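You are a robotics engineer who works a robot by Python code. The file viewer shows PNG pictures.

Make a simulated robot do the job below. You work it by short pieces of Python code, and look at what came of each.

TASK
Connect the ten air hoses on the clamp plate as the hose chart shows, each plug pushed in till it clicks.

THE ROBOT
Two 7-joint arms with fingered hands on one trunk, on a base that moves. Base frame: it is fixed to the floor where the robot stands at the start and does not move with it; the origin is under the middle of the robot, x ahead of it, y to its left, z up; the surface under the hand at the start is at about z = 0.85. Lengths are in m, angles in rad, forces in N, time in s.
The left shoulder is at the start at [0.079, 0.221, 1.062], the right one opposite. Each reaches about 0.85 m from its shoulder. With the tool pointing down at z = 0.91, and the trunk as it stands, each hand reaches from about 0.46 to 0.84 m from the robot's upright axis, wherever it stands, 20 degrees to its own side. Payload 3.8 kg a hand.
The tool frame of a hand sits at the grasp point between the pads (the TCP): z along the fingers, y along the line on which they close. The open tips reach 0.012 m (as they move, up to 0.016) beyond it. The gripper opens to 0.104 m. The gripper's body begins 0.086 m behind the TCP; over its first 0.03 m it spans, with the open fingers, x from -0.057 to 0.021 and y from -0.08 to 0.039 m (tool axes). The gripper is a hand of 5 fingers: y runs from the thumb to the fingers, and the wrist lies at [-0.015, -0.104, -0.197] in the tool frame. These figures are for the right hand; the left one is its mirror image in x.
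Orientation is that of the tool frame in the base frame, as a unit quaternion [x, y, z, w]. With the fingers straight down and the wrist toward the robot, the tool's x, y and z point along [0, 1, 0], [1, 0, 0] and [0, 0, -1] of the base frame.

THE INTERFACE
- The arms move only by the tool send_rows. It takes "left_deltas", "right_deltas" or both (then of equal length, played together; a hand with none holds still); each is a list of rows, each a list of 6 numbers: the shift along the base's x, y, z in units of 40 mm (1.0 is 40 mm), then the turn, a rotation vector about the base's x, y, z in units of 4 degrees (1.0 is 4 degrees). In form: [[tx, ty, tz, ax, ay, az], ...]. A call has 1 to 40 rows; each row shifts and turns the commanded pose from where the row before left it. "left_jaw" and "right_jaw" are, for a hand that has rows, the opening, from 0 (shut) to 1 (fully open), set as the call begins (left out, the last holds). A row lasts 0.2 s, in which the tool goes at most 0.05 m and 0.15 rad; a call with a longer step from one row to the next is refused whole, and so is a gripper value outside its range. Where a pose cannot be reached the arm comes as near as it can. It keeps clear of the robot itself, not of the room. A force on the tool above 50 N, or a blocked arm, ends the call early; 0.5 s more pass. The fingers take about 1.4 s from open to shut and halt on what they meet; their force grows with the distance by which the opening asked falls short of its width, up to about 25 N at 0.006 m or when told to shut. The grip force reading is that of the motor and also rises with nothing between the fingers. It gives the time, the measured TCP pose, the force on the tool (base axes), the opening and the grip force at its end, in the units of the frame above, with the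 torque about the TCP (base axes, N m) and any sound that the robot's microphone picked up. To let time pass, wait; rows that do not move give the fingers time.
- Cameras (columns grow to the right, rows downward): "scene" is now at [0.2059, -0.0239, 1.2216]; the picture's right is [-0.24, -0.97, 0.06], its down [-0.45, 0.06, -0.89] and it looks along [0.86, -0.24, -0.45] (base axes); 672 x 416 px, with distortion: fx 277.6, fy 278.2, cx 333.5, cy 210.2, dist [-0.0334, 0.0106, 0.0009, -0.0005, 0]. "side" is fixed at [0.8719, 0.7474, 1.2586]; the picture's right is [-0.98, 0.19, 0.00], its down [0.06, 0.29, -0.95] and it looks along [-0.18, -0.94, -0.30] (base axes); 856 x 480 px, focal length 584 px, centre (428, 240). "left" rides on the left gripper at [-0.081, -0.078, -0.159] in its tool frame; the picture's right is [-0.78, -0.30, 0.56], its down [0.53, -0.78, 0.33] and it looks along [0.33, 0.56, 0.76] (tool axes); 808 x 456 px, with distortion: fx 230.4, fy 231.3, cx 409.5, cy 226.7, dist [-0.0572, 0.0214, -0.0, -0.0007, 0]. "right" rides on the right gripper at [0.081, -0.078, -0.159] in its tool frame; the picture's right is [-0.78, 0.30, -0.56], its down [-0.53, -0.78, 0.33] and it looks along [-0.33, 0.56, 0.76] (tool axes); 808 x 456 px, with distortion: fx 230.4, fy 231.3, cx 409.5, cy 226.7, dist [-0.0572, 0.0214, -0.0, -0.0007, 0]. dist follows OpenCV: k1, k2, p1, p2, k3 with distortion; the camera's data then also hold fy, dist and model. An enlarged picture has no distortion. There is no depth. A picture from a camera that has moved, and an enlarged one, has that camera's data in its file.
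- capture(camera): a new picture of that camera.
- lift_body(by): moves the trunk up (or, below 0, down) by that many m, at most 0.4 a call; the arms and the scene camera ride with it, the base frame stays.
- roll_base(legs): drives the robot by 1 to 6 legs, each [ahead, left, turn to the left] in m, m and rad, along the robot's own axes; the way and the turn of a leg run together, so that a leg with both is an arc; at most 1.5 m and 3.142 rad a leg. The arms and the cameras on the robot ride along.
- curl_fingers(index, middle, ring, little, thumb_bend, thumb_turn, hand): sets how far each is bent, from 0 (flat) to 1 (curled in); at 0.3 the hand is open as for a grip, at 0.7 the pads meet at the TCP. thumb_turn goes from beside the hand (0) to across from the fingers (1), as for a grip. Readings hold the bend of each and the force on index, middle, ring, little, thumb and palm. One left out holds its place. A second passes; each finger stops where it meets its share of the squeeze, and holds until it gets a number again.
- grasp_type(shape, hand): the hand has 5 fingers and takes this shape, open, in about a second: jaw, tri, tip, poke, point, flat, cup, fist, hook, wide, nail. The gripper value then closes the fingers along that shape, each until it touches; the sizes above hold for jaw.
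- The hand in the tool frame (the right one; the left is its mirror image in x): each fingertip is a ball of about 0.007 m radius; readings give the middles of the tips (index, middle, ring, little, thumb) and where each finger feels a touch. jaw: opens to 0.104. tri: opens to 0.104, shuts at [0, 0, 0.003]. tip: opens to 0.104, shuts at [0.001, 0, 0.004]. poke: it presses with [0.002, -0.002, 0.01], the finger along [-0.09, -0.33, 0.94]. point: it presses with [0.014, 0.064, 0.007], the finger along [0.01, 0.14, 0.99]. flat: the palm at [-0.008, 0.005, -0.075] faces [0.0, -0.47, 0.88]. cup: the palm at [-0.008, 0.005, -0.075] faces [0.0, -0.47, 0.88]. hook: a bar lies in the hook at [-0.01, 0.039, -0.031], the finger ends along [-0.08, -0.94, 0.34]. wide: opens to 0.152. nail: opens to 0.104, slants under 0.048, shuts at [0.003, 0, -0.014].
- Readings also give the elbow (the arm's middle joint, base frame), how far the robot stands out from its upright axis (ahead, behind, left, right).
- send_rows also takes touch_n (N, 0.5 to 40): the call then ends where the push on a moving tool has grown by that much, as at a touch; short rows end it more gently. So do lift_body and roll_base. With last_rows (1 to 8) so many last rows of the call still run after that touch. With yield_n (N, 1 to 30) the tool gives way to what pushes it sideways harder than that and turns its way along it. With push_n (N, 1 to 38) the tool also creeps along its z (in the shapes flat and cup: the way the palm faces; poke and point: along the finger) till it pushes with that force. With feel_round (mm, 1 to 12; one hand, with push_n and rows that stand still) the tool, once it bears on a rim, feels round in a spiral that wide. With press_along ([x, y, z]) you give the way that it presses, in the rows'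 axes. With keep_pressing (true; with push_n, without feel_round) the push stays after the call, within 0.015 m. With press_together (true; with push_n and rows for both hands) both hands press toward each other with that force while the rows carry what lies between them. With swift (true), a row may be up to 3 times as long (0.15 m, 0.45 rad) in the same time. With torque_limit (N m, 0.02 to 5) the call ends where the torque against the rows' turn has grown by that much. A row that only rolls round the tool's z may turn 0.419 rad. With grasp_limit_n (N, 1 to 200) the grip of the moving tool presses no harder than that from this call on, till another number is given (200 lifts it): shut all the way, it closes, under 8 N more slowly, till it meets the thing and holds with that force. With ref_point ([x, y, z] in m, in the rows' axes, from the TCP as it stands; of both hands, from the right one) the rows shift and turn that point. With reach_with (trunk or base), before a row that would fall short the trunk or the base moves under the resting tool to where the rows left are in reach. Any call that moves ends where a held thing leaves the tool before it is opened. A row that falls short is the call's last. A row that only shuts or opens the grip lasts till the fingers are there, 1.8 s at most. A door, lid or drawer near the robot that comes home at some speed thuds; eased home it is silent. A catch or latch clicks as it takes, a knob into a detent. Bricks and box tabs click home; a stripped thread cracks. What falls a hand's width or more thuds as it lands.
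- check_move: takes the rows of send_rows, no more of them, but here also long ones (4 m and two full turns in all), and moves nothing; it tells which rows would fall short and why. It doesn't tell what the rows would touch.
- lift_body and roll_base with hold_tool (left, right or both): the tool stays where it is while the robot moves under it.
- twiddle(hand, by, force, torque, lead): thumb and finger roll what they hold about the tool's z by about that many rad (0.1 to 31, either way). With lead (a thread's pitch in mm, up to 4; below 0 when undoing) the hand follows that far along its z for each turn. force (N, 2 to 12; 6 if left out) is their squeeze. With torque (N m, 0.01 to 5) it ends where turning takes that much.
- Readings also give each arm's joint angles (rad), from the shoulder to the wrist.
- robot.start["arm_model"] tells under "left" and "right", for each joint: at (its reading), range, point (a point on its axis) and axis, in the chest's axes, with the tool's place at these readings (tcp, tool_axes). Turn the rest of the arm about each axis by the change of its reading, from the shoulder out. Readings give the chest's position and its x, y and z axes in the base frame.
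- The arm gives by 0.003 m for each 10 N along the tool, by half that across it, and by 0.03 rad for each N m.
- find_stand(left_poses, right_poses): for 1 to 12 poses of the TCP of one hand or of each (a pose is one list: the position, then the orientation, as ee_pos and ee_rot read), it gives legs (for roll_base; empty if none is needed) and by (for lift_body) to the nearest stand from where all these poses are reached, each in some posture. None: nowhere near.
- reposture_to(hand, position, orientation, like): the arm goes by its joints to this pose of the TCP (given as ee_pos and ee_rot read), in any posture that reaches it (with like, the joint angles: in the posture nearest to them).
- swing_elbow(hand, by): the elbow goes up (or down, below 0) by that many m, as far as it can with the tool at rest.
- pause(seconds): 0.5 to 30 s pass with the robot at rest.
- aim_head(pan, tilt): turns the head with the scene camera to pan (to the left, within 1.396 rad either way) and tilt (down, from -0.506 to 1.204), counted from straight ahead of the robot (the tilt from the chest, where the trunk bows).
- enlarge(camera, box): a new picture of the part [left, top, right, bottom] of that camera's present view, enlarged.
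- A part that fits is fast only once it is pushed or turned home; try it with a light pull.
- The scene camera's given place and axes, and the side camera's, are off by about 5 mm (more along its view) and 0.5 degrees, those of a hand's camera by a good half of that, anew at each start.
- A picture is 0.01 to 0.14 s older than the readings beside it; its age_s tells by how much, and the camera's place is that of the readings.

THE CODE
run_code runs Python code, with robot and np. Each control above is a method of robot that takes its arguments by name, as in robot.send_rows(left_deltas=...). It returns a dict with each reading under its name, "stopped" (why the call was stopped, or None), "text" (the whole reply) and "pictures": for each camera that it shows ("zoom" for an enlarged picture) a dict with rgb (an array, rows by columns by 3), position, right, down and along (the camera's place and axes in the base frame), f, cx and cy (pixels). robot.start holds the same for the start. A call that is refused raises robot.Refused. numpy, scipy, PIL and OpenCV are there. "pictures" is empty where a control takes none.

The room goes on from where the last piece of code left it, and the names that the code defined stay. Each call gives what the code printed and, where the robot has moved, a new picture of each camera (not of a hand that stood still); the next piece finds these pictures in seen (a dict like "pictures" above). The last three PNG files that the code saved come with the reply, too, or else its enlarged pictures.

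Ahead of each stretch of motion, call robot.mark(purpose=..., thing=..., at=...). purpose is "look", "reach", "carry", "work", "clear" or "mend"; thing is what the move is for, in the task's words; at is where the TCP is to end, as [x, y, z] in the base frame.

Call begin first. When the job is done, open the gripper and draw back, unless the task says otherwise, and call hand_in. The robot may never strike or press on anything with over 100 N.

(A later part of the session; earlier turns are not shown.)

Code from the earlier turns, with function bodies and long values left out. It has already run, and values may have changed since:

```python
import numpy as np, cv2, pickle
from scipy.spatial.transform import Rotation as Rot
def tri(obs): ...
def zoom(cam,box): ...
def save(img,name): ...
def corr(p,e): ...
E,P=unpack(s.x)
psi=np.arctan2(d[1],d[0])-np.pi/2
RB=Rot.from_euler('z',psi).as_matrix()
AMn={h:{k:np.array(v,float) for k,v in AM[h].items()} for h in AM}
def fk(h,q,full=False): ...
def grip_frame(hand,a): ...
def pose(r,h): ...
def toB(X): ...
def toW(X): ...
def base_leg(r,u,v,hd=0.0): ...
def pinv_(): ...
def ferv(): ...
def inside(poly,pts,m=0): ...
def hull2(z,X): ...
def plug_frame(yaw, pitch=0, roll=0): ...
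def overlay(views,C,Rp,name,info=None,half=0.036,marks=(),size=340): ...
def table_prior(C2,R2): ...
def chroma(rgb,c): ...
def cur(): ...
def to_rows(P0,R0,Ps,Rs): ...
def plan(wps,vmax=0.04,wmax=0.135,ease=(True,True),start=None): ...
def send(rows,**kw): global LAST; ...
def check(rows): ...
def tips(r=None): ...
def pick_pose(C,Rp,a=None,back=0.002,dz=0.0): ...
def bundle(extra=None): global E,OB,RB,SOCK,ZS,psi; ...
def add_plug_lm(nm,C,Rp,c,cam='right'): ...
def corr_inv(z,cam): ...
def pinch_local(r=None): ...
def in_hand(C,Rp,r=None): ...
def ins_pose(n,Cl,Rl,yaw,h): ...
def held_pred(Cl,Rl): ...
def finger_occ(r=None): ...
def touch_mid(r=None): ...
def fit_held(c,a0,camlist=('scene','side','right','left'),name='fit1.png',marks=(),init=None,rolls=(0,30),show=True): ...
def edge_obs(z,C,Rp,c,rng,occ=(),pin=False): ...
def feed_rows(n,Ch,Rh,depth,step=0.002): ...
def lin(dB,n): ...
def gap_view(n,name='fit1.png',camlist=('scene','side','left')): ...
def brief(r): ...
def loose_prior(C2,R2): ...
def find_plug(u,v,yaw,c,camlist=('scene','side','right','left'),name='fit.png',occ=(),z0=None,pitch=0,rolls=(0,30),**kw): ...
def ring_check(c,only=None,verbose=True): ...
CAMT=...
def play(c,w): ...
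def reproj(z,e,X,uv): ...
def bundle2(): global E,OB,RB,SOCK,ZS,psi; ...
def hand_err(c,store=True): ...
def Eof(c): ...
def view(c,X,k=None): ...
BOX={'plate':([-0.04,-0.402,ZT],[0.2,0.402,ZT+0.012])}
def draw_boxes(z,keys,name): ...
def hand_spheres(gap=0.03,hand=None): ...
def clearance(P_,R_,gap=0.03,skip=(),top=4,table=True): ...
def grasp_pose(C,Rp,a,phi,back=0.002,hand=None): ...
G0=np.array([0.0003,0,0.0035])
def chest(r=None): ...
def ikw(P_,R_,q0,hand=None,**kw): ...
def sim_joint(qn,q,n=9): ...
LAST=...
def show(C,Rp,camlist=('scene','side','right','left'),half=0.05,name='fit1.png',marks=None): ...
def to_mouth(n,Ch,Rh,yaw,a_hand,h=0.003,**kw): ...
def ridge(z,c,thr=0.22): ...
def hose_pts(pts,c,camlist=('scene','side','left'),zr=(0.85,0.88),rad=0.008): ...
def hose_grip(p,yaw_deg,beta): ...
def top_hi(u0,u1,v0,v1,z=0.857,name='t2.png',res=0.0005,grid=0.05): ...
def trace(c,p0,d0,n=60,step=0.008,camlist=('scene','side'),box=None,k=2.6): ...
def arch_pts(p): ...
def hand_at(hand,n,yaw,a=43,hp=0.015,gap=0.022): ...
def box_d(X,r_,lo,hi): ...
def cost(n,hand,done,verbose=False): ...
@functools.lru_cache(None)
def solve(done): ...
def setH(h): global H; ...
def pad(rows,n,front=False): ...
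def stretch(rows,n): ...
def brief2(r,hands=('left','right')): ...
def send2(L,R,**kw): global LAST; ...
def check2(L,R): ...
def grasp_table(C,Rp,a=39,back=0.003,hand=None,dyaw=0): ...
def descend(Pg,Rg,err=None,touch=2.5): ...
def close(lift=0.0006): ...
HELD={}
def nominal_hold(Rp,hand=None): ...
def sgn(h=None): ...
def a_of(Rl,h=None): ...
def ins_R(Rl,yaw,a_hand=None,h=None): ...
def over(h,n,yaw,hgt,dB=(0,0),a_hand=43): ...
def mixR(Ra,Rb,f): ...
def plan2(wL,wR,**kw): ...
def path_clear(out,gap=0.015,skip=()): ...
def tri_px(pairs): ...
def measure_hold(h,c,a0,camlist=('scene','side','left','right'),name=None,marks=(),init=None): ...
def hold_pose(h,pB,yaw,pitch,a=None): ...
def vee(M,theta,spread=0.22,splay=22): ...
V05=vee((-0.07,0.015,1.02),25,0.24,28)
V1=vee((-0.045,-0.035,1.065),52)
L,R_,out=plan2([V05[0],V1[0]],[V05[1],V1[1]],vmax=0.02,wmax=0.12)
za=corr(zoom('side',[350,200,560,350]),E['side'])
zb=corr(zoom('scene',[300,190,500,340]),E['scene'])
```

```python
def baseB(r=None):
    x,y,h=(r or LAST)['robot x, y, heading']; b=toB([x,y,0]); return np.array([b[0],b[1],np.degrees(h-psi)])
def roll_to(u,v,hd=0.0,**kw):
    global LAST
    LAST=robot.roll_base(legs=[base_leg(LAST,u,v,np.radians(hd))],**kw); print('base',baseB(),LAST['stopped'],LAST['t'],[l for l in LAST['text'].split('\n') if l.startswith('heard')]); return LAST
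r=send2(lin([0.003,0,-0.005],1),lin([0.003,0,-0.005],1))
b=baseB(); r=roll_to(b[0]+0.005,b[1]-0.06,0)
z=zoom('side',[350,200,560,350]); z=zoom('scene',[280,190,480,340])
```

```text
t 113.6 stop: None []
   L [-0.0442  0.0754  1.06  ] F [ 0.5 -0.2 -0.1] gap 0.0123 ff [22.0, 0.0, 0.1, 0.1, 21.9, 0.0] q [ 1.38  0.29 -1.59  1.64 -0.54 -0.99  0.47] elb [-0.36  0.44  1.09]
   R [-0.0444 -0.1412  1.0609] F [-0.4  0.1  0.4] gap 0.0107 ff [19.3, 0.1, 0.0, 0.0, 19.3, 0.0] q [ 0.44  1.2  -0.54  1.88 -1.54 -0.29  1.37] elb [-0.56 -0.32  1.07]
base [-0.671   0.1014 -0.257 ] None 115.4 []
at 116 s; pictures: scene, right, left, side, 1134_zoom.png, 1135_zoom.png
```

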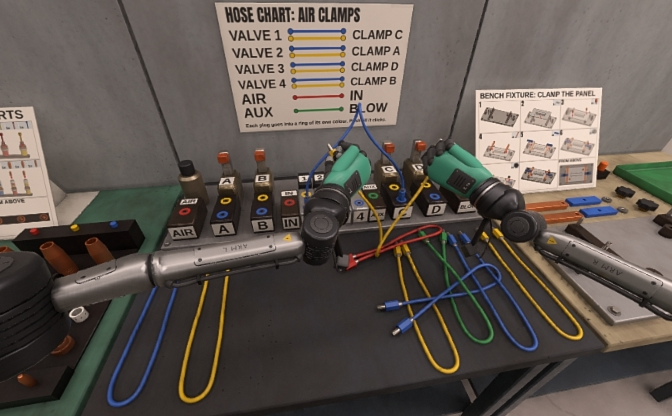

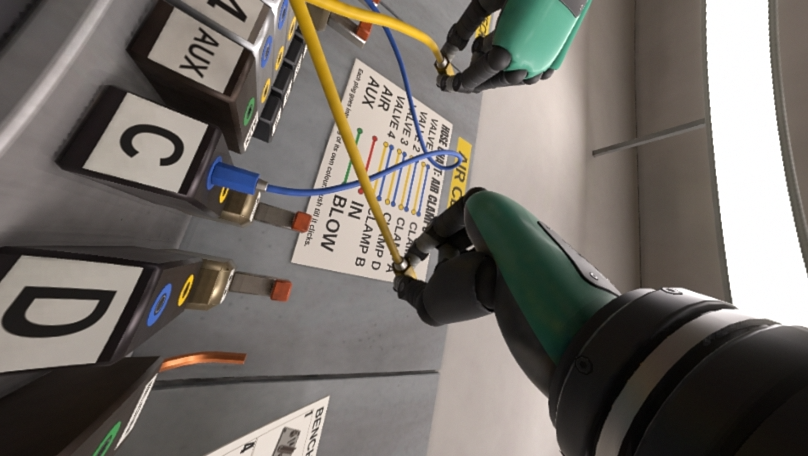

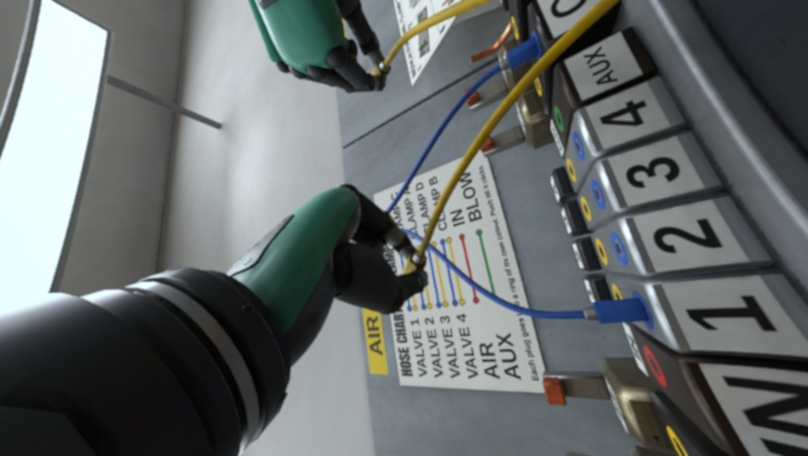

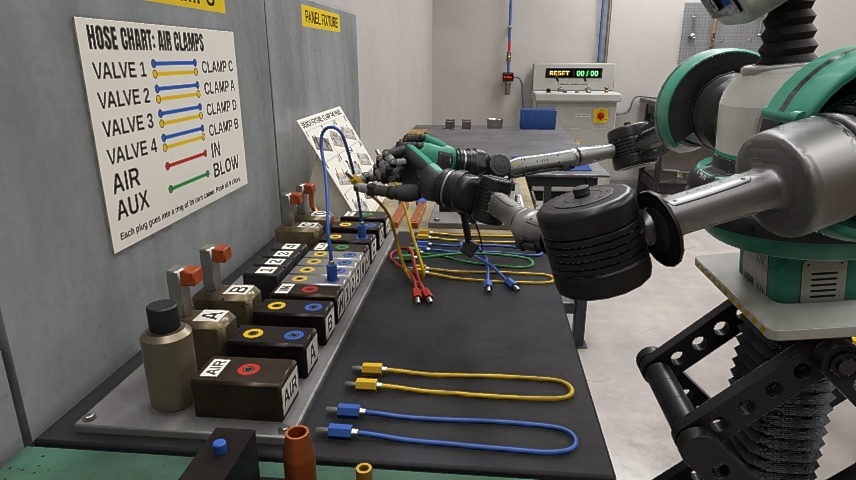

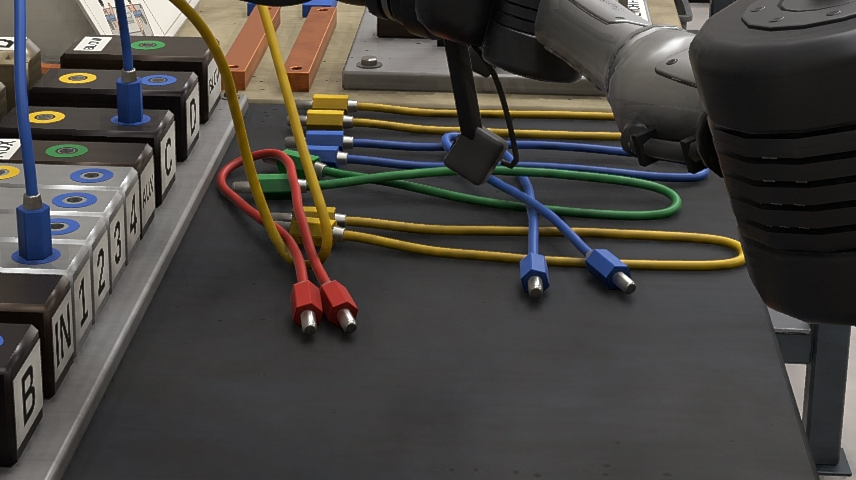

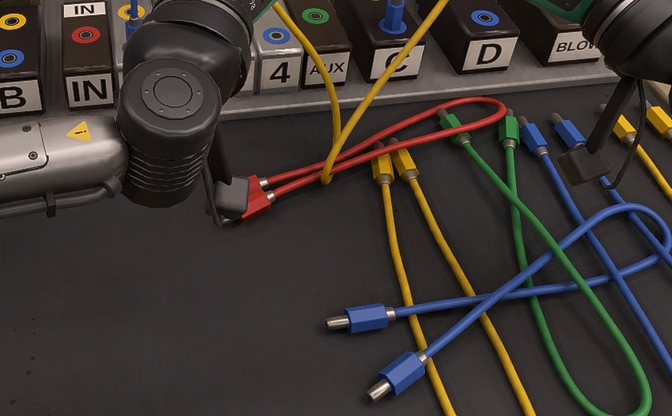

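```python
Va=vee((-0.06,-0.105,1.125),46); Vb=vee((-0.075,-0.145,1.175),42)
Vc=vee((-0.08,-0.215,1.215),32)
L,R_,out=plan2([Va[0],Vb[0],Vc[0]],[Va[1],Vb[1],Vc[1]],vmax=0.02,wmax=0.12); ok=check2(L,R_)
L,R_,out=plan2([Va[0],Vb[0]],[Va[1],Vb[1]],vmax=0.02,wmax=0.12)
if ok: r=send2(L,R_)
z=zoom('side',[330,130,600,350]); z=zoom('scene',[280,150,520,340])
```

```text
13 rows: ['every row is in reach']
t 119.6 stop: None []
   L [-0.0788 -0.0361  1.1741] F [ 0.  -0.5 -0.7] gap 0.0116 ff [21.6, 0.0, 0.1, 0.0, 21.2, 0.1] q [ 1.59  0.17 -1.42  1.72  0.   -1.16  0.16] elb [-0.33  0.34  1.16]
   R [-0.0766 -0.2558  1.1763] F [ 0.2  0.8 -0.1] gap 0.0108 ff [20.1, 0.0, 0.0, 0.0, 20.1, 0.0] q [ 0.73  1.62 -0.59  2.01 -0.47 -0.05  0.81] elb [-0.61 -0.41  1.19]
at 120 s; pictures: scene, right, left, side, 1139_zoom.png, 1140_zoom.png
```

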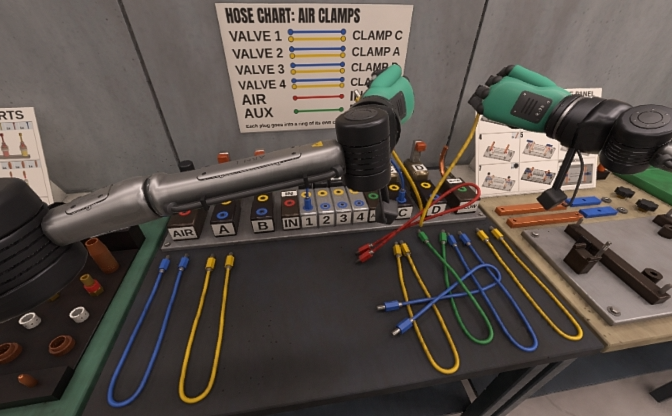

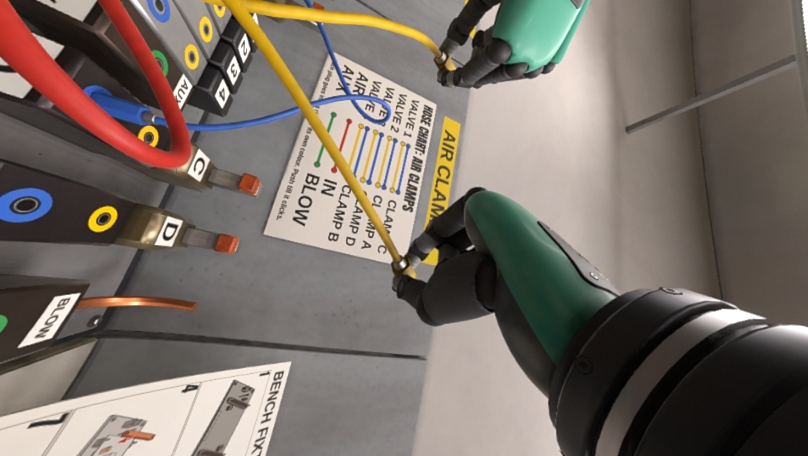

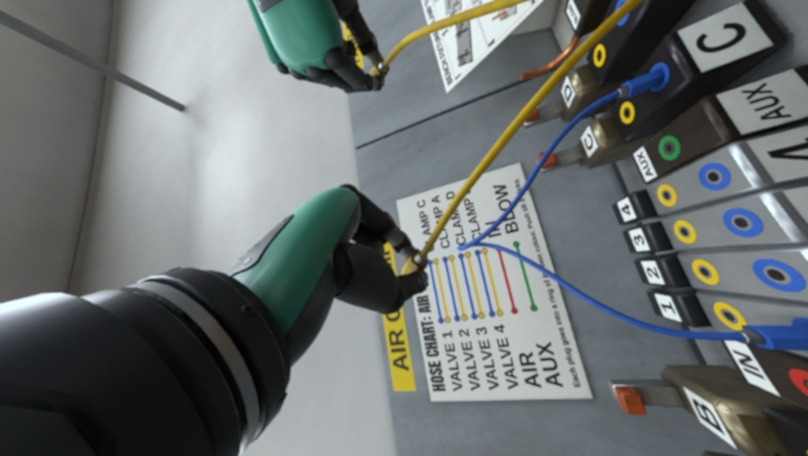

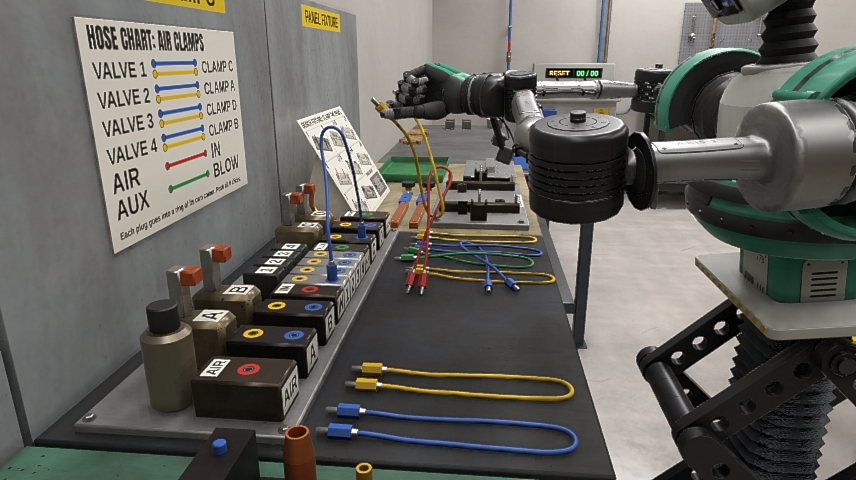

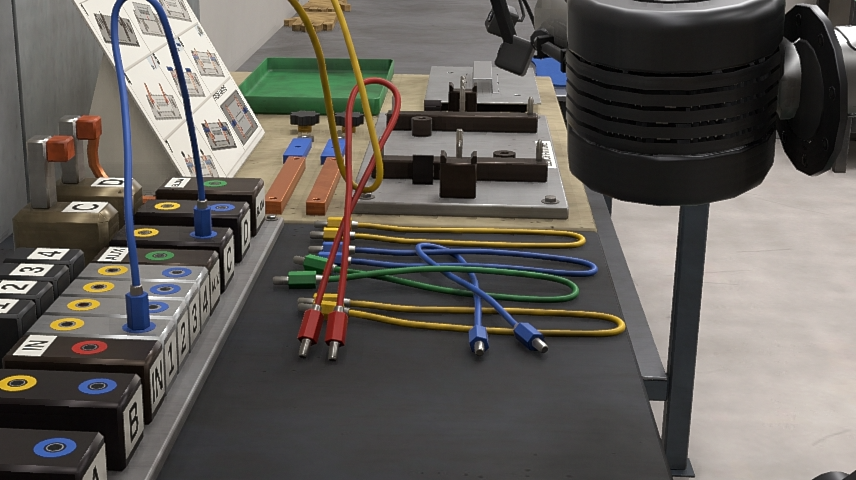

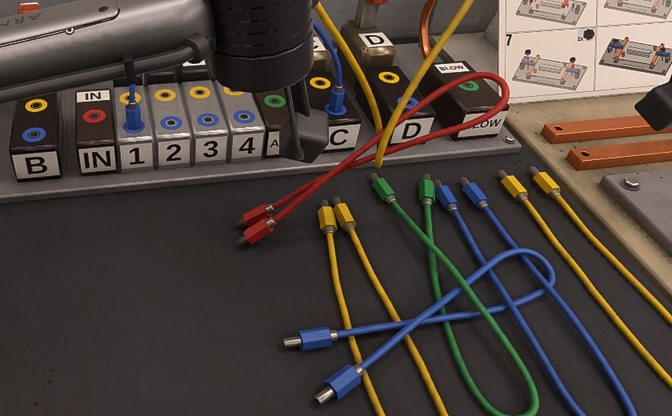

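```python
Vc=vee((-0.125,-0.15,1.205),32)
L,R_,out=plan2([Vc[0]],[Vc[1]],vmax=0.02,wmax=0.12)
if check2(L,R_): r=send2(L,R_)
r=roll_to(-0.671,-0.02,0)
z=zoom('side',[330,100,620,350])
```

```text
5 rows: ['every row is in reach']
t 123.4 stop: None []
   L [-0.1283 -0.0416  1.207 ] F [-0.  -1.  -0.8] gap 0.0116 ff [21.1, 0.1, 0.0, 0.0, 20.8, 0.0] q [ 1.68  0.13 -1.29  1.79  0.31 -1.34  0.06] elb [-0.33  0.33  1.18]
   R [-0.1306 -0.2591  1.2064] F [ 0.1  0.5 -0.3] gap 0.0107 ff [20.2, 0.0, 0.1, 0.0, 20.2, 0.0] q [ 0.64  2.   -0.45  2.13 -0.24  0.05  0.96] elb [-0.66 -0.39  1.28]
base [-0.666  -0.0138  0.4879] None 125.0 []
at 125 s; pictures: scene, right, left, side, 1145_zoom.png
```

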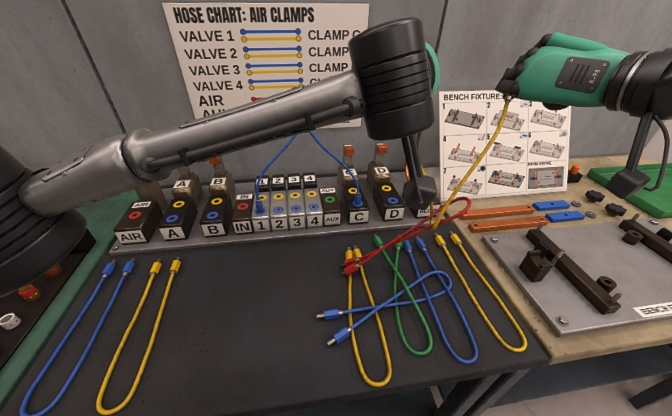

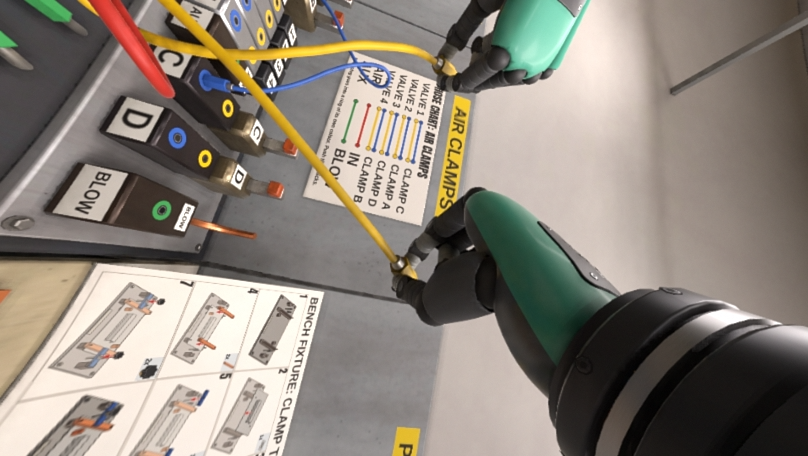

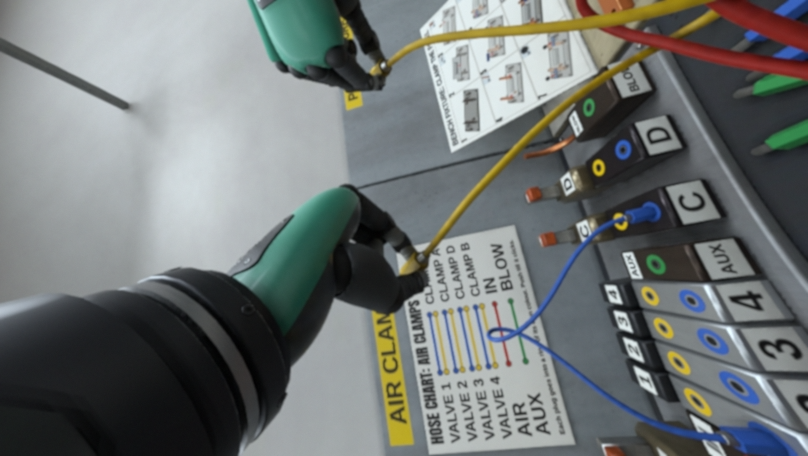

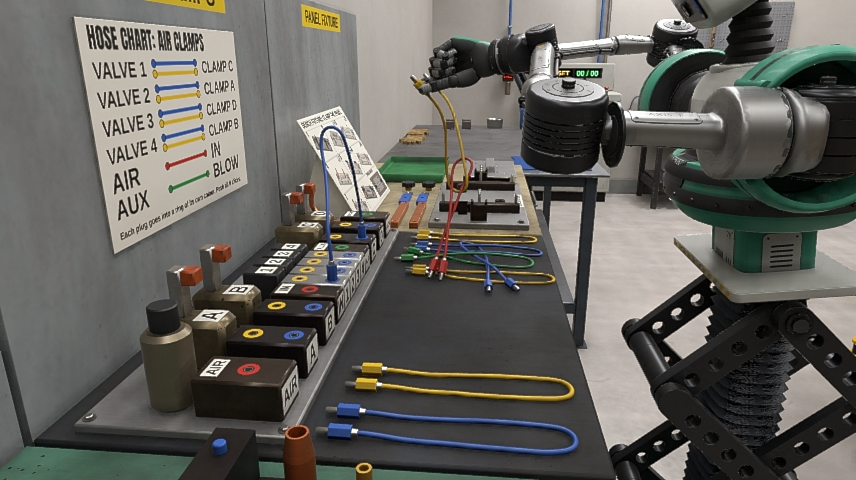

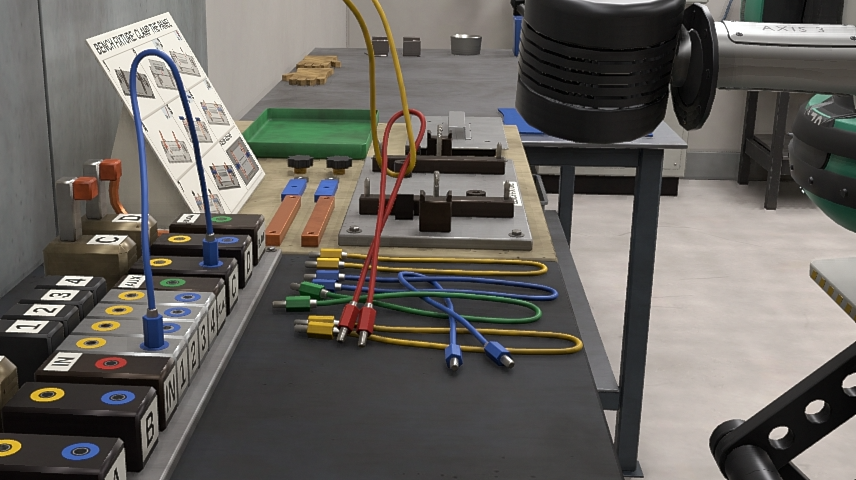

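```python
def sim_minnorm(h,Pq,Rq,q=None,sub=4,lam=2e-3):
    q=np.array(LAST[h+'_joint angles'] if q is None else q,float); c_,C_=chest(); lo,hi=AMn[h]['range'].T; out=[]
    for P_,R_ in zip(Pq,Rq):
        Pc_=C_.T@(P_-c_); Rc_=C_.T@R_
        for k in range(sub):
            p,R,pts,axs=fk(h,q,True); e=np.r_[Pc_-p,0.3*Rot.from_matrix(Rc_@R.T).as_rotvec()]
            J=np.r_[np.cross(axs,p-pts).T,0.3*axs.T]; q=np.clip(q+J.T@np.linalg.solve(J@J.T+lam*0.1*np.eye(6),e),lo,hi)
        out.append(q.copy())
    return np.array(out)
PLf,RLf=over('left','1y',0,0.085,(-0.13,0.025),45); PRf,RRf=over('right','Cy',-20,0.085,(-0.13,-0.025),45)
Vd=vee((-0.115,-0.24,1.20),5); Ve=vee((-0.09,-0.17,1.13),-30,0.24,30)
L,R_,out=plan2([Vd[0],Ve[0],(PLf,RLf)],[Vd[1],Ve[1],(PRf,RRf)],vmax=0.03,wmax=0.13); check2(L,R_)
for h,o in zip(('left','right'),out): print(sim_minnorm(h,o[1],o[2])[::2].round(2))
```

```text
25 rows: ['every row is in reach']
[[ 1.68  0.12 -1.26  1.77  0.37 -1.35  0.04]
 [ 1.7   0.1  -1.16  1.65  0.64 -1.39 -0.06]
 [ 1.72  0.07 -1.06  1.48  0.87 -1.47 -0.15]
 [ 1.71  0.06 -1.01  1.3   1.02 -1.55 -0.22]
 [ 1.7   0.05 -0.98  1.12  1.13 -1.63 -0.28]
 [ 1.63  0.11 -0.93  1.13  1.17 -1.63 -0.18]
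 [ 1.52  0.23 -0.86  1.26  1.17 -1.57  0.01]
 [ 1.39  0.34 -0.79  1.39  1.17 -1.49  0.2 ]
 [ 1.25  0.44 -0.71  1.5   1.17 -1.39  0.38]
 [ 1.1   0.54 -0.62  1.61  1.15 -1.29  0.56]
 [ 0.94  0.61 -0.54  1.7   1.13 -1.17  0.74]
 [ 0.85  0.65 -0.49  1.74  1.11 -1.11  0.83]]
[[ 0.54  2.07 -0.36  2.1  -0.2   0.08  1.01]
 [ 0.29  2.31 -0.17  1.98 -0.08  0.26  1.19]
 [ 0.09  2.53 -0.07  1.81  0.01  0.49  1.36]
 [-0.11  2.57  0.04  1.64 -0.08  0.68  1.64]
 [-0.34  2.57  0.23  1.44 -0.28  0.89  1.93]
 [-0.43  2.57  0.33  1.39 -0.35  0.92  2.17]
 [-0.45  2.57  0.33  1.43 -0.3   0.83  2.36]
 [-0.44  2.55  0.29  1.49 -0.23  0.71  2.52]
 [-0.44  2.53  0.26  1.56 -0.15  0.57  2.68]
 [-0.44  2.51  0.22  1.66 -0.07  0.41  2.83]
 [-0.44  2.5   0.2   1.75  0.03  0.24  2.96]
 [-0.47  2.48  0.21  1.84  0.2   0.05  3.  ]
 [-0.5   2.46  0.24  1.89  0.31 -0.05  3.  ]]
at 129 s; pictures: scene, side
```

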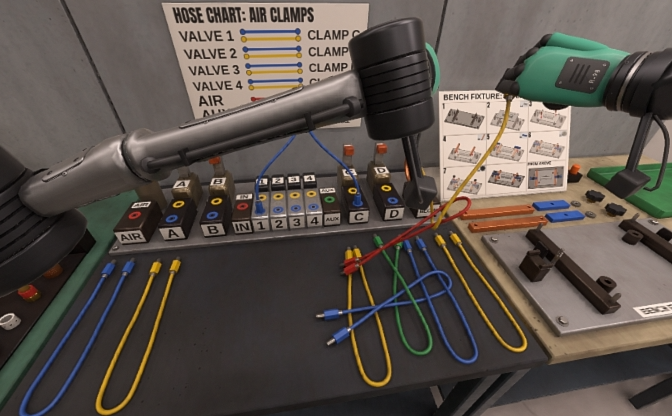

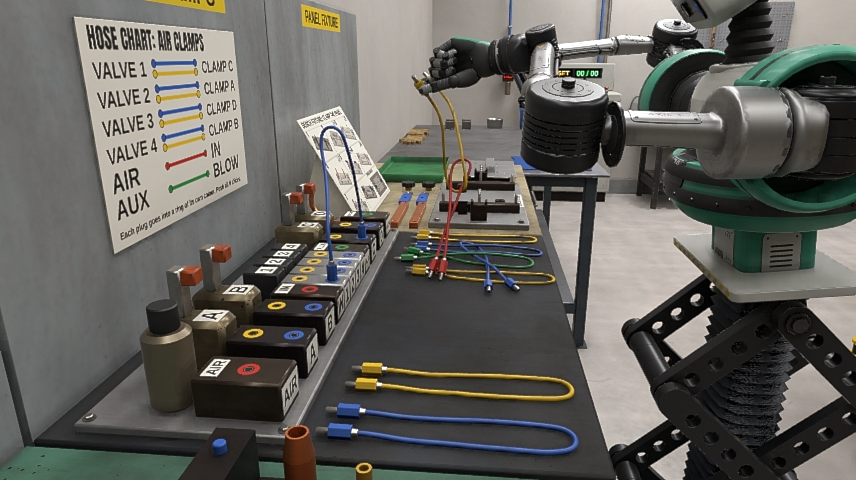

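```python
def sim_swing(h,dz,q=None,verbose=True):
    q=np.array(LAST[h+'_joint angles'] if q is None else q,float); c_,C_=chest(); lo,hi=AMn[h]['range'].T
    P0,R0=fk(h,q); e0=(C_@fk(h,q,True)[2][3])[2]
    for k in range(600):
        p,R,pts,axs=fk(h,q,True); J=np.r_[np.cross(axs,p-pts).T,0.3*axs.T]; n=np.linalg.svd(J)[2][-1]
        de=(C_@(np.cross(axs[:3],pts[3]-pts[:3]).T@n[:3]))[2]; n=n*np.sign(de*dz)
        e=np.r_[P0-p,0.3*Rot.from_matrix(R0@R.T).as_rotvec()]; q2=q+0.015*n+np.linalg.pinv(J,1e-3)@e
        if np.any(q2<lo) or np.any(q2>hi): print('limit'); break
        q=q2; d=(C_@pts[3])[2]-e0
        if verbose and k%30==0: print(q.round(2),toB(c_+C_@pts[3]).round(3))
        if d/dz>1: break
    return q
q1=sim_swing('right',-0.25); print(q1.round(2)); print(sim_minnorm('right',out[1][1],out[1][2],q1)[::3].round(2))
```

```text
[ 0.64  2.   -0.45  2.13 -0.25  0.05  0.97] [-0.656 -0.505  1.284]
[ 0.66  1.98 -0.46  2.13 -0.57  0.05  1.28] [-0.656 -0.507  1.279]
[ 0.69  1.96 -0.48  2.13 -0.9   0.07  1.59] [-0.656 -0.509  1.272]
[ 0.78  1.9  -0.53  2.13 -1.22  0.12  1.88] [-0.654 -0.514  1.256]
[ 1.03  1.81 -0.72  2.13 -1.44  0.23  2.03] [-0.65  -0.522  1.224]
[ 1.35  1.75 -1.    2.13 -1.52  0.3   2.06] [-0.645 -0.526  1.2  ]
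[ 1.68  1.72 -1.3   2.13 -1.56  0.36  2.06] [-0.64  -0.527  1.184]
[ 2.01  1.72 -1.6   2.13 -1.59  0.4   2.06] [-0.637 -0.527  1.171]
[ 2.34  1.73 -1.91  2.13 -1.62  0.45  2.06] [-0.632 -0.527  1.158]
[ 2.67  1.76 -2.2   2.13 -1.65  0.51  2.05] [-0.627 -0.525  1.141]
limit
[ 2.96  1.81 -2.45  2.13 -1.69  0.58  2.03]
[[ 2.97  1.76 -2.45  2.1  -1.66  0.62  2.07]
 [ 2.95  1.39 -2.45  1.89 -1.32  0.81  2.14]
 [ 2.76  1.01 -2.43  1.64 -1.03  0.95  2.22]
 [ 2.55  0.75 -2.4   1.38 -0.83  1.09  2.31]
 [ 2.53  0.8  -2.44  1.43 -0.76  0.95  2.61]
 [ 2.54  0.85 -2.51  1.52 -0.73  0.75  2.94]
 [ 2.69  0.8  -2.57  1.7  -0.55  0.43  3.  ]
 [ 2.97  0.79 -2.57  2.1  -0.06  0.08  3.  ]
 [ 2.92  0.84 -2.57  2.16  0.41 -0.12  2.78]]
at 129 s; pictures: none, as the robot has not moved
```

```python
setH('left'); tgt=vee((-0.125,-0.17,1.225),8,0.40,42)[0]; print(toB(tgt[0]))
rows,Pq,Rq=plan([tgt],vmax=0.022,wmax=0.1); c=check(rows)
r=send(rows)
z=zoom('side',[330,60,640,350])
```

```text
[-0.1271  0.0284  1.2273]
11 rows: every row is in reach
left fingertips at the last pose, as now bent (base frame): [[0.733, -0.167, 1.225], [0.692, -0.166, 1.274], [0.697, -0.16, 1.291], [0.701, -0.156, 1.302], [0.723, -0.146, 1.223]]
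t 134.9 stop: None | tcpB [-0.1269  0.0248  1.2266] F [-0.6  0.5 -0.1] gap 0.0122 ff [21.5, 0.1, 0.0, 0.0, 21.5, 0.1] q [ 1.67  0.41 -0.97  1.86  0.74 -1.7   0.04] []
at 135 s; pictures: scene, left, side, 1151_zoom.png
```

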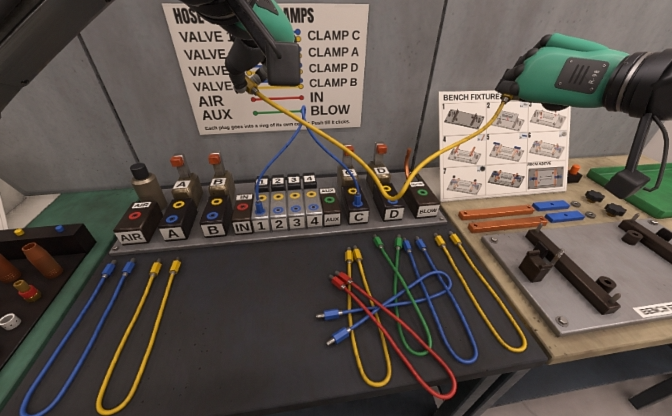

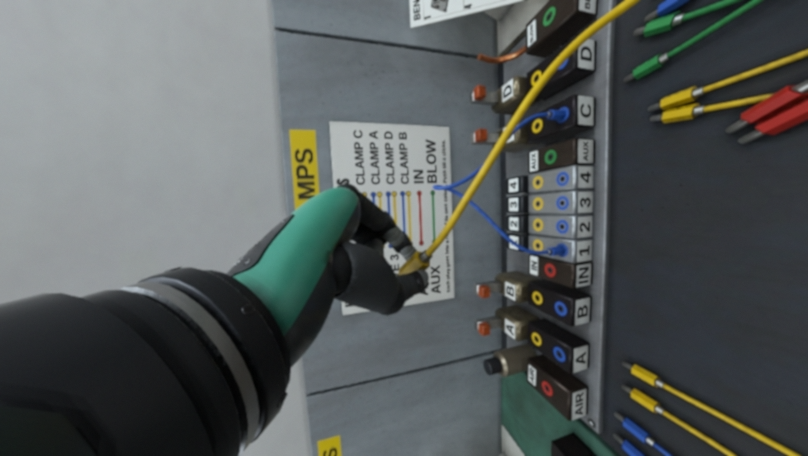

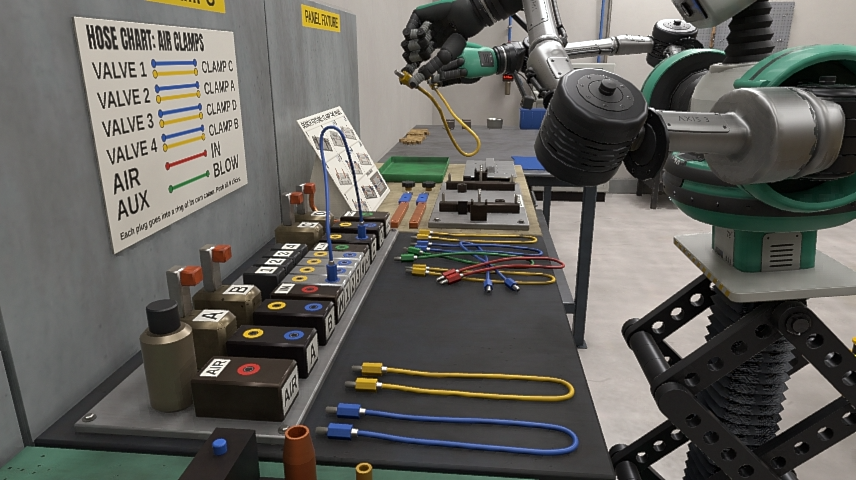

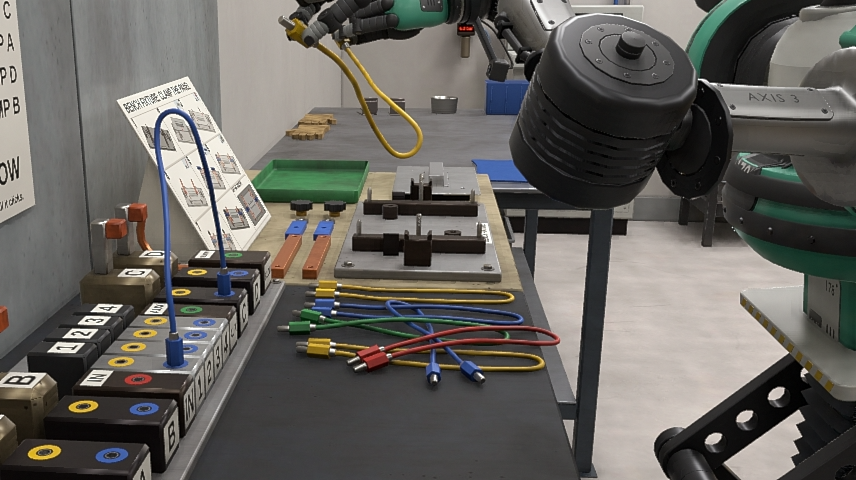

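```python
from PIL import Image
for c in ['scene','side']:
    p=robot.capture(camera=c)['pictures'][c]
    Image.fromarray(p['rgb']).resize((p['rgb'].shape[1]*3//2,p['rgb'].shape[0]*3//2)).save(c+'.png')
print(LAST['text'])
print(BOX)
```

```text
t: 134.9
left_ee_pos: [0.7261, -0.1587, 1.2266]
left_ee_rot: [0.899, 0.219, 0.376, -0.042]
left_wrist_force: [-0.4, 0.6, -0.1]
left_ft_torque: [0.0, 0.03, 0.05]
left_finger_gap: 0.0122
left_grip_force: 24.7
left_shape: tip
left_bend: [0.67, 1.0, 1.0, 1.0, 0.65, 1.0]
left_finger forces: [21.5, 0.1, 0.0, 0.0, 21.5, 0.1]
left_fingertips: [[-0.0012, 0.0114, 0.003], [0.0085, -0.0031, -0.0593], [0.0248, -0.0038, -0.0661], [0.0378, -0.0047, -0.0709], [-0.0009, -0.0125, 0.0021]]
left_touch: [[-0.0006, 0.0075, 0.0035], -, -, -, [-0.0004, -0.0073, 0.0025]]
left_joint angles: [1.669, 0.408, -0.974, 1.861, 0.744, -1.698, 0.035]
left_elbow: [0.5913, 0.1695, 1.1891]
right_ee_pos: [0.614, -0.5407, 1.2058]
right_ee_rot: [0.298, 0.752, -0.096, 0.579]
right_wrist_force: [-0.1, 0.9, 0.1]
right_ft_torque: [-0.01, 0.01, -0.03]
right_finger_gap: 0.0101
right_grip_force: 25.2
right_shape: tip
right_bend: [0.7, 1.0, 1.0, 1.0, 0.67, 1.0]
right_finger forces: [21.3, 0.0, 0.0, 0.0, 21.0, 0.0]
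right_fingertips: [[0.0008, 0.0096, 0.0013], [-0.0072, -0.0018, -0.0574], [-0.025, -0.0046, -0.0647], [-0.0361, -0.0053, -0.07], [0.0049, -0.0089, 0.001]]
right_touch: [[0.0021, 0.008, 0.0021], -, -, -, [0.0039, -0.0063, 0.0014]]
right_joint angles: [0.637, 1.998, -0.454, 2.126, -0.237, 0.047, 0.962]
right_elbow: [0.0691, -0.5227, 1.2822]
left joints allow a turn about the tool's z of: [2.443, -2.967]
trunk travel left (down, up): [-0.251, 0.206]
robot x, y, heading: [0.1978, -0.0446, -0.276]
stands out: [0.561, 0.321, 0.385, 0.565]
chest position: [0.1986, -0.046, 1.1792]
chest axes: [[0.9551, -0.2743, -0.1117], [0.276, 0.9612, 0.0], [0.1074, -0.0309, 0.9937]]
head pan, tilt: [-0.15, 0.55]
{'plate': ([-0.038, -0.402, np.float64(0.8487761411819321)], [0.215, 0.402, np.float64(0.8607761411819321)]), 'AIR': ([-0.025, 0.32699999999999996, np.float64(0.8487761411819321)], [0.078, 0.377, np.float64(0.9107761411819322)]), 'A': ([-0.025, 0.24000000000000002, np.float64(0.8487761411819321)], [0.078, 0.28400000000000003, np.float64(0.9107761411819322)]), 'B': ([-0.025, 0.15, np.float64(0.8487761411819321)], [0.078, 0.19399999999999998, np.float64(0.9107761411819322)]), 'valves': ([-0.025, -0.126, np.float64(0.8487761411819321)], [0.078, 0.126, np.float64(0.9107761411819322)]), 'C': ([-0.025, -0.19399999999999998, np.float64(0.8487761411819321)], [0.078, -0.15, np.float64(0.9107761411819322)]), 'D': ([-0.025, -0.28400000000000003, np.float64(0.8487761411819321)], [0.078, -0.24000000000000002, np.float64(0.9107761411819322)]), 'BLOW': ([-0.025, -0.377, np.float64(0.8487761411819321)], [0.078, -0.32699999999999996, np.float64(0.9107761411819322)]), 'sol': ([0.088, -0.081, np.float64(0.8487761411819321)], [0.135, 0.081, 0.924]), 'bodyA': ([0.088, 0.23600000000000002, np.float64(0.8487761411819321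)], [0.155, 0.28800000000000003, 0.935]), 'armA': ([0.135, 0.252, np.float64(0.8487761411819321)], [0.16, 0.272, 0.998]), 'padA': ([0.115, 0.251, 0.978], [0.14, 0.273, 0.998]), 'bodyB': ([0.088, 0.146, np.float64(0.8487761411819321)], [0.155, 0.19799999999999998, 0.935]), 'armB': ([0.135, 0.16199999999999998, np.float64(0.8487761411819321)], [0.16, 0.182, 0.998]), 'padB': ([0.115, 0.16099999999999998, 0.978], [0.14, 0.183, 0.998]), 'bodyC': ([0.088, -0.19799999999999998, np.float64(0.8487761411819321)], [0.155, -0.146, 0.935]), 'armC': ([0.135, -0.182, np.float64(0.8487761411819321)], [0.16, -0.16199999999999998, 0.998]), 'padC': ([0.115, -0.183, 0.978], [0.14, -0.16099999999999998, 0.998]), 'bodyD': ([0.088, -0.28800000000000003, np.float64(0.8487761411819321)], [0.155, -0.23600000000000002, 0.935]), 'armD': ([0.135, -0.272, np.float64(0.8487761411819321)], [0.16, -0.252, 0.998]), 'padD': ([0.115, -0.273, 0.978], [0.14, -0.251, 0.998]), 'reg': ([0.095, 0.327, np.float64(0.8487761411819321)], [0.147, 0.377, 0.987]), 'noz': ([0.07, -0.36, np.float64(0.8487761411819321)], [0.13, -0.344, 0.99]), 'wall': ([0.25, -1, 0.8], [0.3, 1, 2])}
at 139 s; pictures: scene.png, side.png
```

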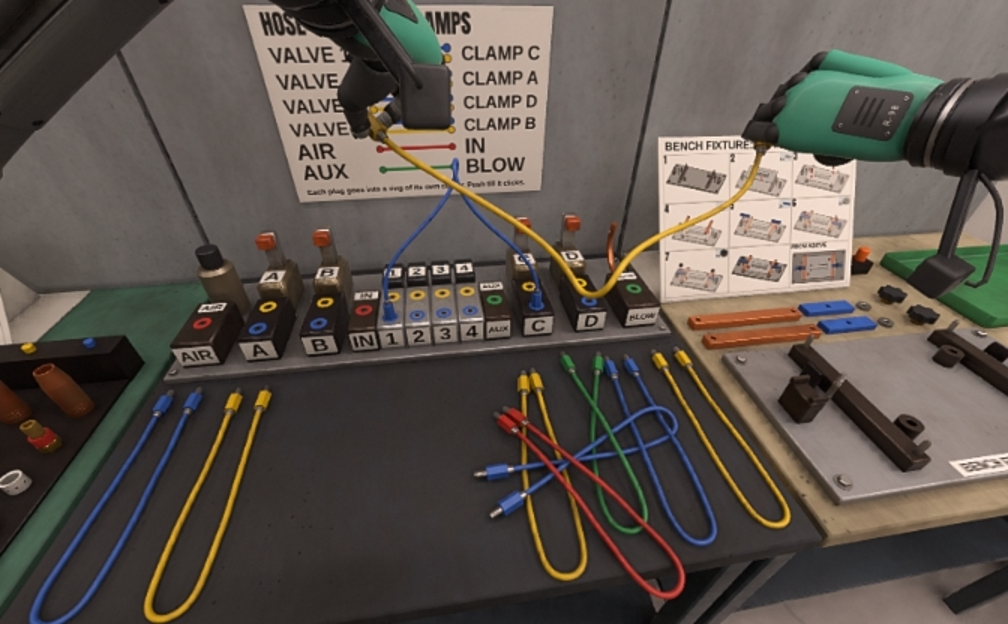

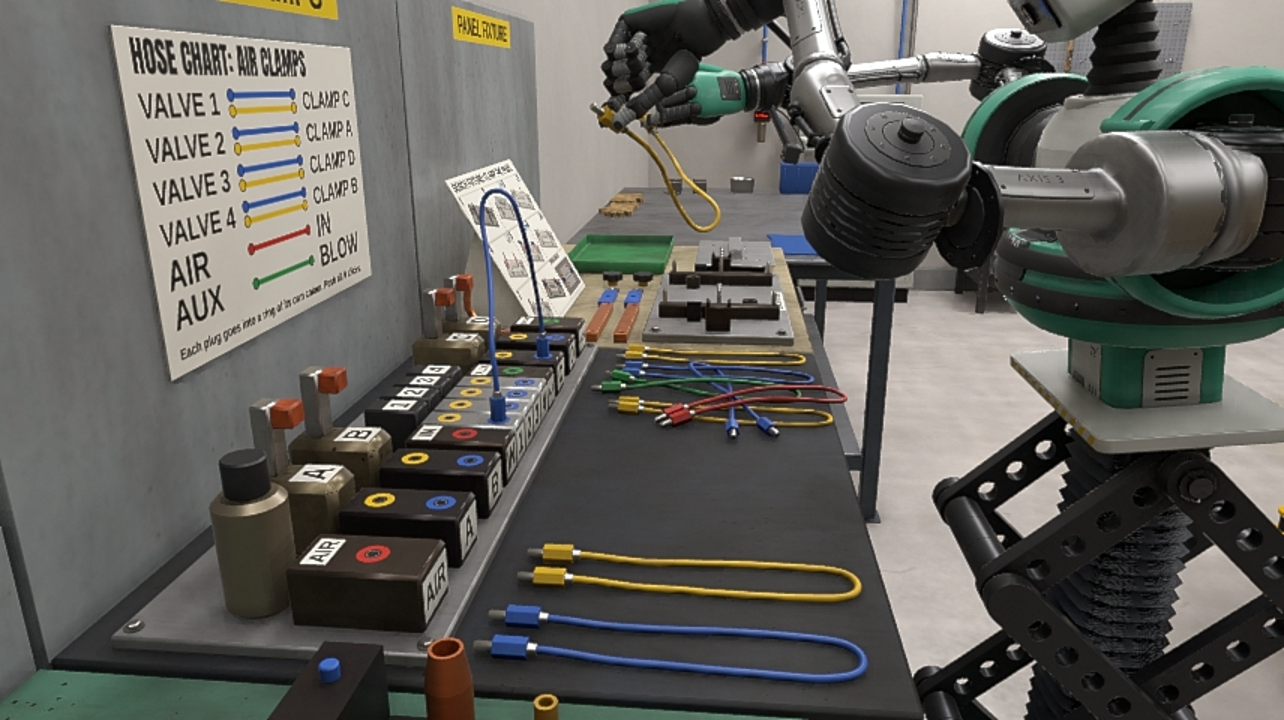

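```python
c_,C_=chest()
for h in ('left','right'):
    setH(h); Ch,Rh=held_pred(*HELD[h]); print(h,toB(Ch),Rh[:,2]@RB, 'tool axes',(RB.T@cur()[1]).round(2).T)
SL=over('left','1y',0,0.085,(-0.13,0.025),45); SR=over('right','Cy',-20,0.085,(-0.13,-0.025),45)
HL=over('left','1y',0,0.014,(0,0),45); HR=over('right','Cy',-20,0.014,(0,0),45)
for h,T_ in (('left',SL),('left',HL),('right',SR),('right',HR)):
    setH(h); q,e,m=ikw(*T_,[1.2,.8,-1.2,1.7,.7,-.7,0]); print(h,toB(T_[0]),q.round(2),round(e,4),round(m,2),clearance(*T_,0.015,top=2))
for th,M in ((-10,(-0.10,-0.12,1.12)),(-30,(-0.11,-0.1,1.10))):
    V=vee(M,th,0.32,22)
    for h,T_ in zip(('left','right'),V):
        setH(h); q,e,m=ikw(*T_,[1.1,1.0,-.9,1.9,.9,-.7,.2]); print(th,h,toB(T_[0]),q.round(2),round(e,4),round(m,2))
        if h=='right': sim_joint(np.array(LAST['right_joint angles']),q)
```

```text
left [-0.1213  0.0267  1.2242] [0.7277 0.6784 0.101 ] tool axes [[ 0.49  0.52  0.69]
 [ 0.66 -0.74  0.09]
 [ 0.56  0.42 -0.71]]
right [-0.1222 -0.3727  1.205 ] [ 0.8066 -0.3187  0.4979] tool axes [[-0.24  0.28 -0.93]
 [ 0.31  0.93  0.2 ]
 [ 0.92 -0.24 -0.31]]
left [-0.0772  0.0873  1.029 ] [ 1.06  0.86 -0.83  1.75  1.29 -0.89  0.93] 0.0 0.77 [(0.0918, 'plug1b', 'idxT'), (0.1133, 'B', 'lit2')]
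left [0.0528 0.0623 0.958 ] [ 1.2   0.39 -0.84  0.94  1.37 -0.81  0.44] 0.0 0.79 [(0.0223, 'plug1b', 'th0'), (0.0254, 'bodyB', 'lit2')]
right [-0.0772 -0.1978  1.0274] [ 0.94  1.05 -0.71  1.9   1.06 -0.94  1.35] 0.0 0.62 [(0.0908, 'plugCb', 'idxT'), (0.112, 'C', 'idxT')]
right [ 0.0528 -0.1728  0.9564] [ 1.09  0.59 -0.79  1.22  1.02 -0.82  1.01] 0.0 0.99 [(0.0199, 'bodyC', 'idxT'), (0.0219, 'plugCb', 'th0')]
-10 left [-0.1018  0.0391  1.1229] [ 1.68  0.62 -1.19  1.73  1.27 -1.3  -0.29] 0.0 0.71
-10 right [-0.1014 -0.2792  1.1231] [ 1.48  1.12 -0.95  1.8   1.49 -1.25 -0.75] 0.0 0.71
   0.0 [-0.126 -0.371  1.207] elbow [-0.655 -0.507  1.283] wrist [-0.337 -0.425  1.261] [(0.2803, 'noz', 'idxT')]
   0.12 [-0.108 -0.407  1.237] elbow [-0.648 -0.518  1.253] wrist [-0.329 -0.434  1.259] [(0.2966, 'noz', 'idxT')]
   0.25 [-0.095 -0.442  1.244] elbow [-0.634 -0.525  1.225] wrist [-0.319 -0.437  1.257] [(0.3025, 'table', 'camE')]
   0.38 [-0.084 -0.463  1.23 ] elbow [-0.615 -0.528  1.2  ] wrist [-0.305 -0.435  1.256] [(0.2916, 'noz', 'idxT')]
   0.5 [-0.074 -0.464  1.203] elbow [-0.592 -0.528  1.18 ] wrist [-0.288 -0.426  1.258] [(0.2636, 'noz', 'idxT')]
   0.62 [-0.068 -0.441  1.172] elbow [-0.564 -0.523  1.166] wrist [-0.27  -0.411  1.263] [(0.225, 'noz', 'idxT')]
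   0.75 [-0.068 -0.398  1.145] elbow [-0.535 -0.515  1.158] wrist [-0.252 -0.39   1.272] [(0.1913, 'noz', 'idxT')]
   0.88 [-0.079 -0.341  1.128] elbow [-0.504 -0.503  1.157] wrist [-0.236 -0.363  1.286] [(0.1841, 'noz', 'idxT')]
   1.0 [-0.101 -0.279  1.123] elbow [-0.474 -0.488  1.162] wrist [-0.222 -0.331  1.304] [(0.2009, 'plugCb', 'idxT')]
-30 left [-0.1107  0.0591  1.1033] [ 1.73  0.55 -1.22  1.45  1.57 -1.46 -0.4 ] 0.0 0.55
-30 right [-0.1103 -0.2592  1.1034] [ 1.64  0.93 -1.11  1.53  1.64 -1.51 -0.72] 0.0 0.5
   0.0 [-0.126 -0.371  1.207] elbow [-0.655 -0.507  1.283] wrist [-0.337 -0.425  1.261] [(0.2803, 'noz', 'idxT')]
   0.12 [-0.103 -0.427  1.239] elbow [-0.645 -0.52   1.246] wrist [-0.325 -0.443  1.258] [(0.2987, 'noz', 'idxT')]
   0.25 [-0.086 -0.478  1.237] elbow [-0.626 -0.527  1.213] wrist [-0.308 -0.453  1.253] [(0.3036, 'table', 'camE')]
   0.38 [-0.072 -0.505  1.207] elbow [-0.6   -0.528  1.186] wrist [-0.286 -0.453  1.249] [(0.2848, 'noz', 'idxT')]
   0.5 [-0.06  -0.498  1.164] elbow [-0.568 -0.524  1.166] wrist [-0.259 -0.443  1.249] [(0.2417, 'noz', 'idxT')]
   0.62 [-0.053 -0.459  1.124] elbow [-0.531 -0.514  1.155] wrist [-0.231 -0.423  1.255] [(0.1861, 'noz', 'idxT')]
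   0.75 [-0.058 -0.397  1.098] elbow [-0.494 -0.498  1.154] wrist [-0.204 -0.394  1.268] [(0.1468, 'noz', 'idxT')]
   0.88 [-0.077 -0.326  1.092] elbow [-0.459 -0.478  1.163] wrist [-0.18  -0.356  1.288] [(0.1596, 'noz', 'idxT')]
   1.0 [-0.11  -0.259  1.103] elbow [-0.427 -0.453  1.18 ] wrist [-0.162 -0.311  1.315] [(0.1803, 'plugCb', 'idxT')]
at 139 s; pictures: none, as the robot has not moved
```

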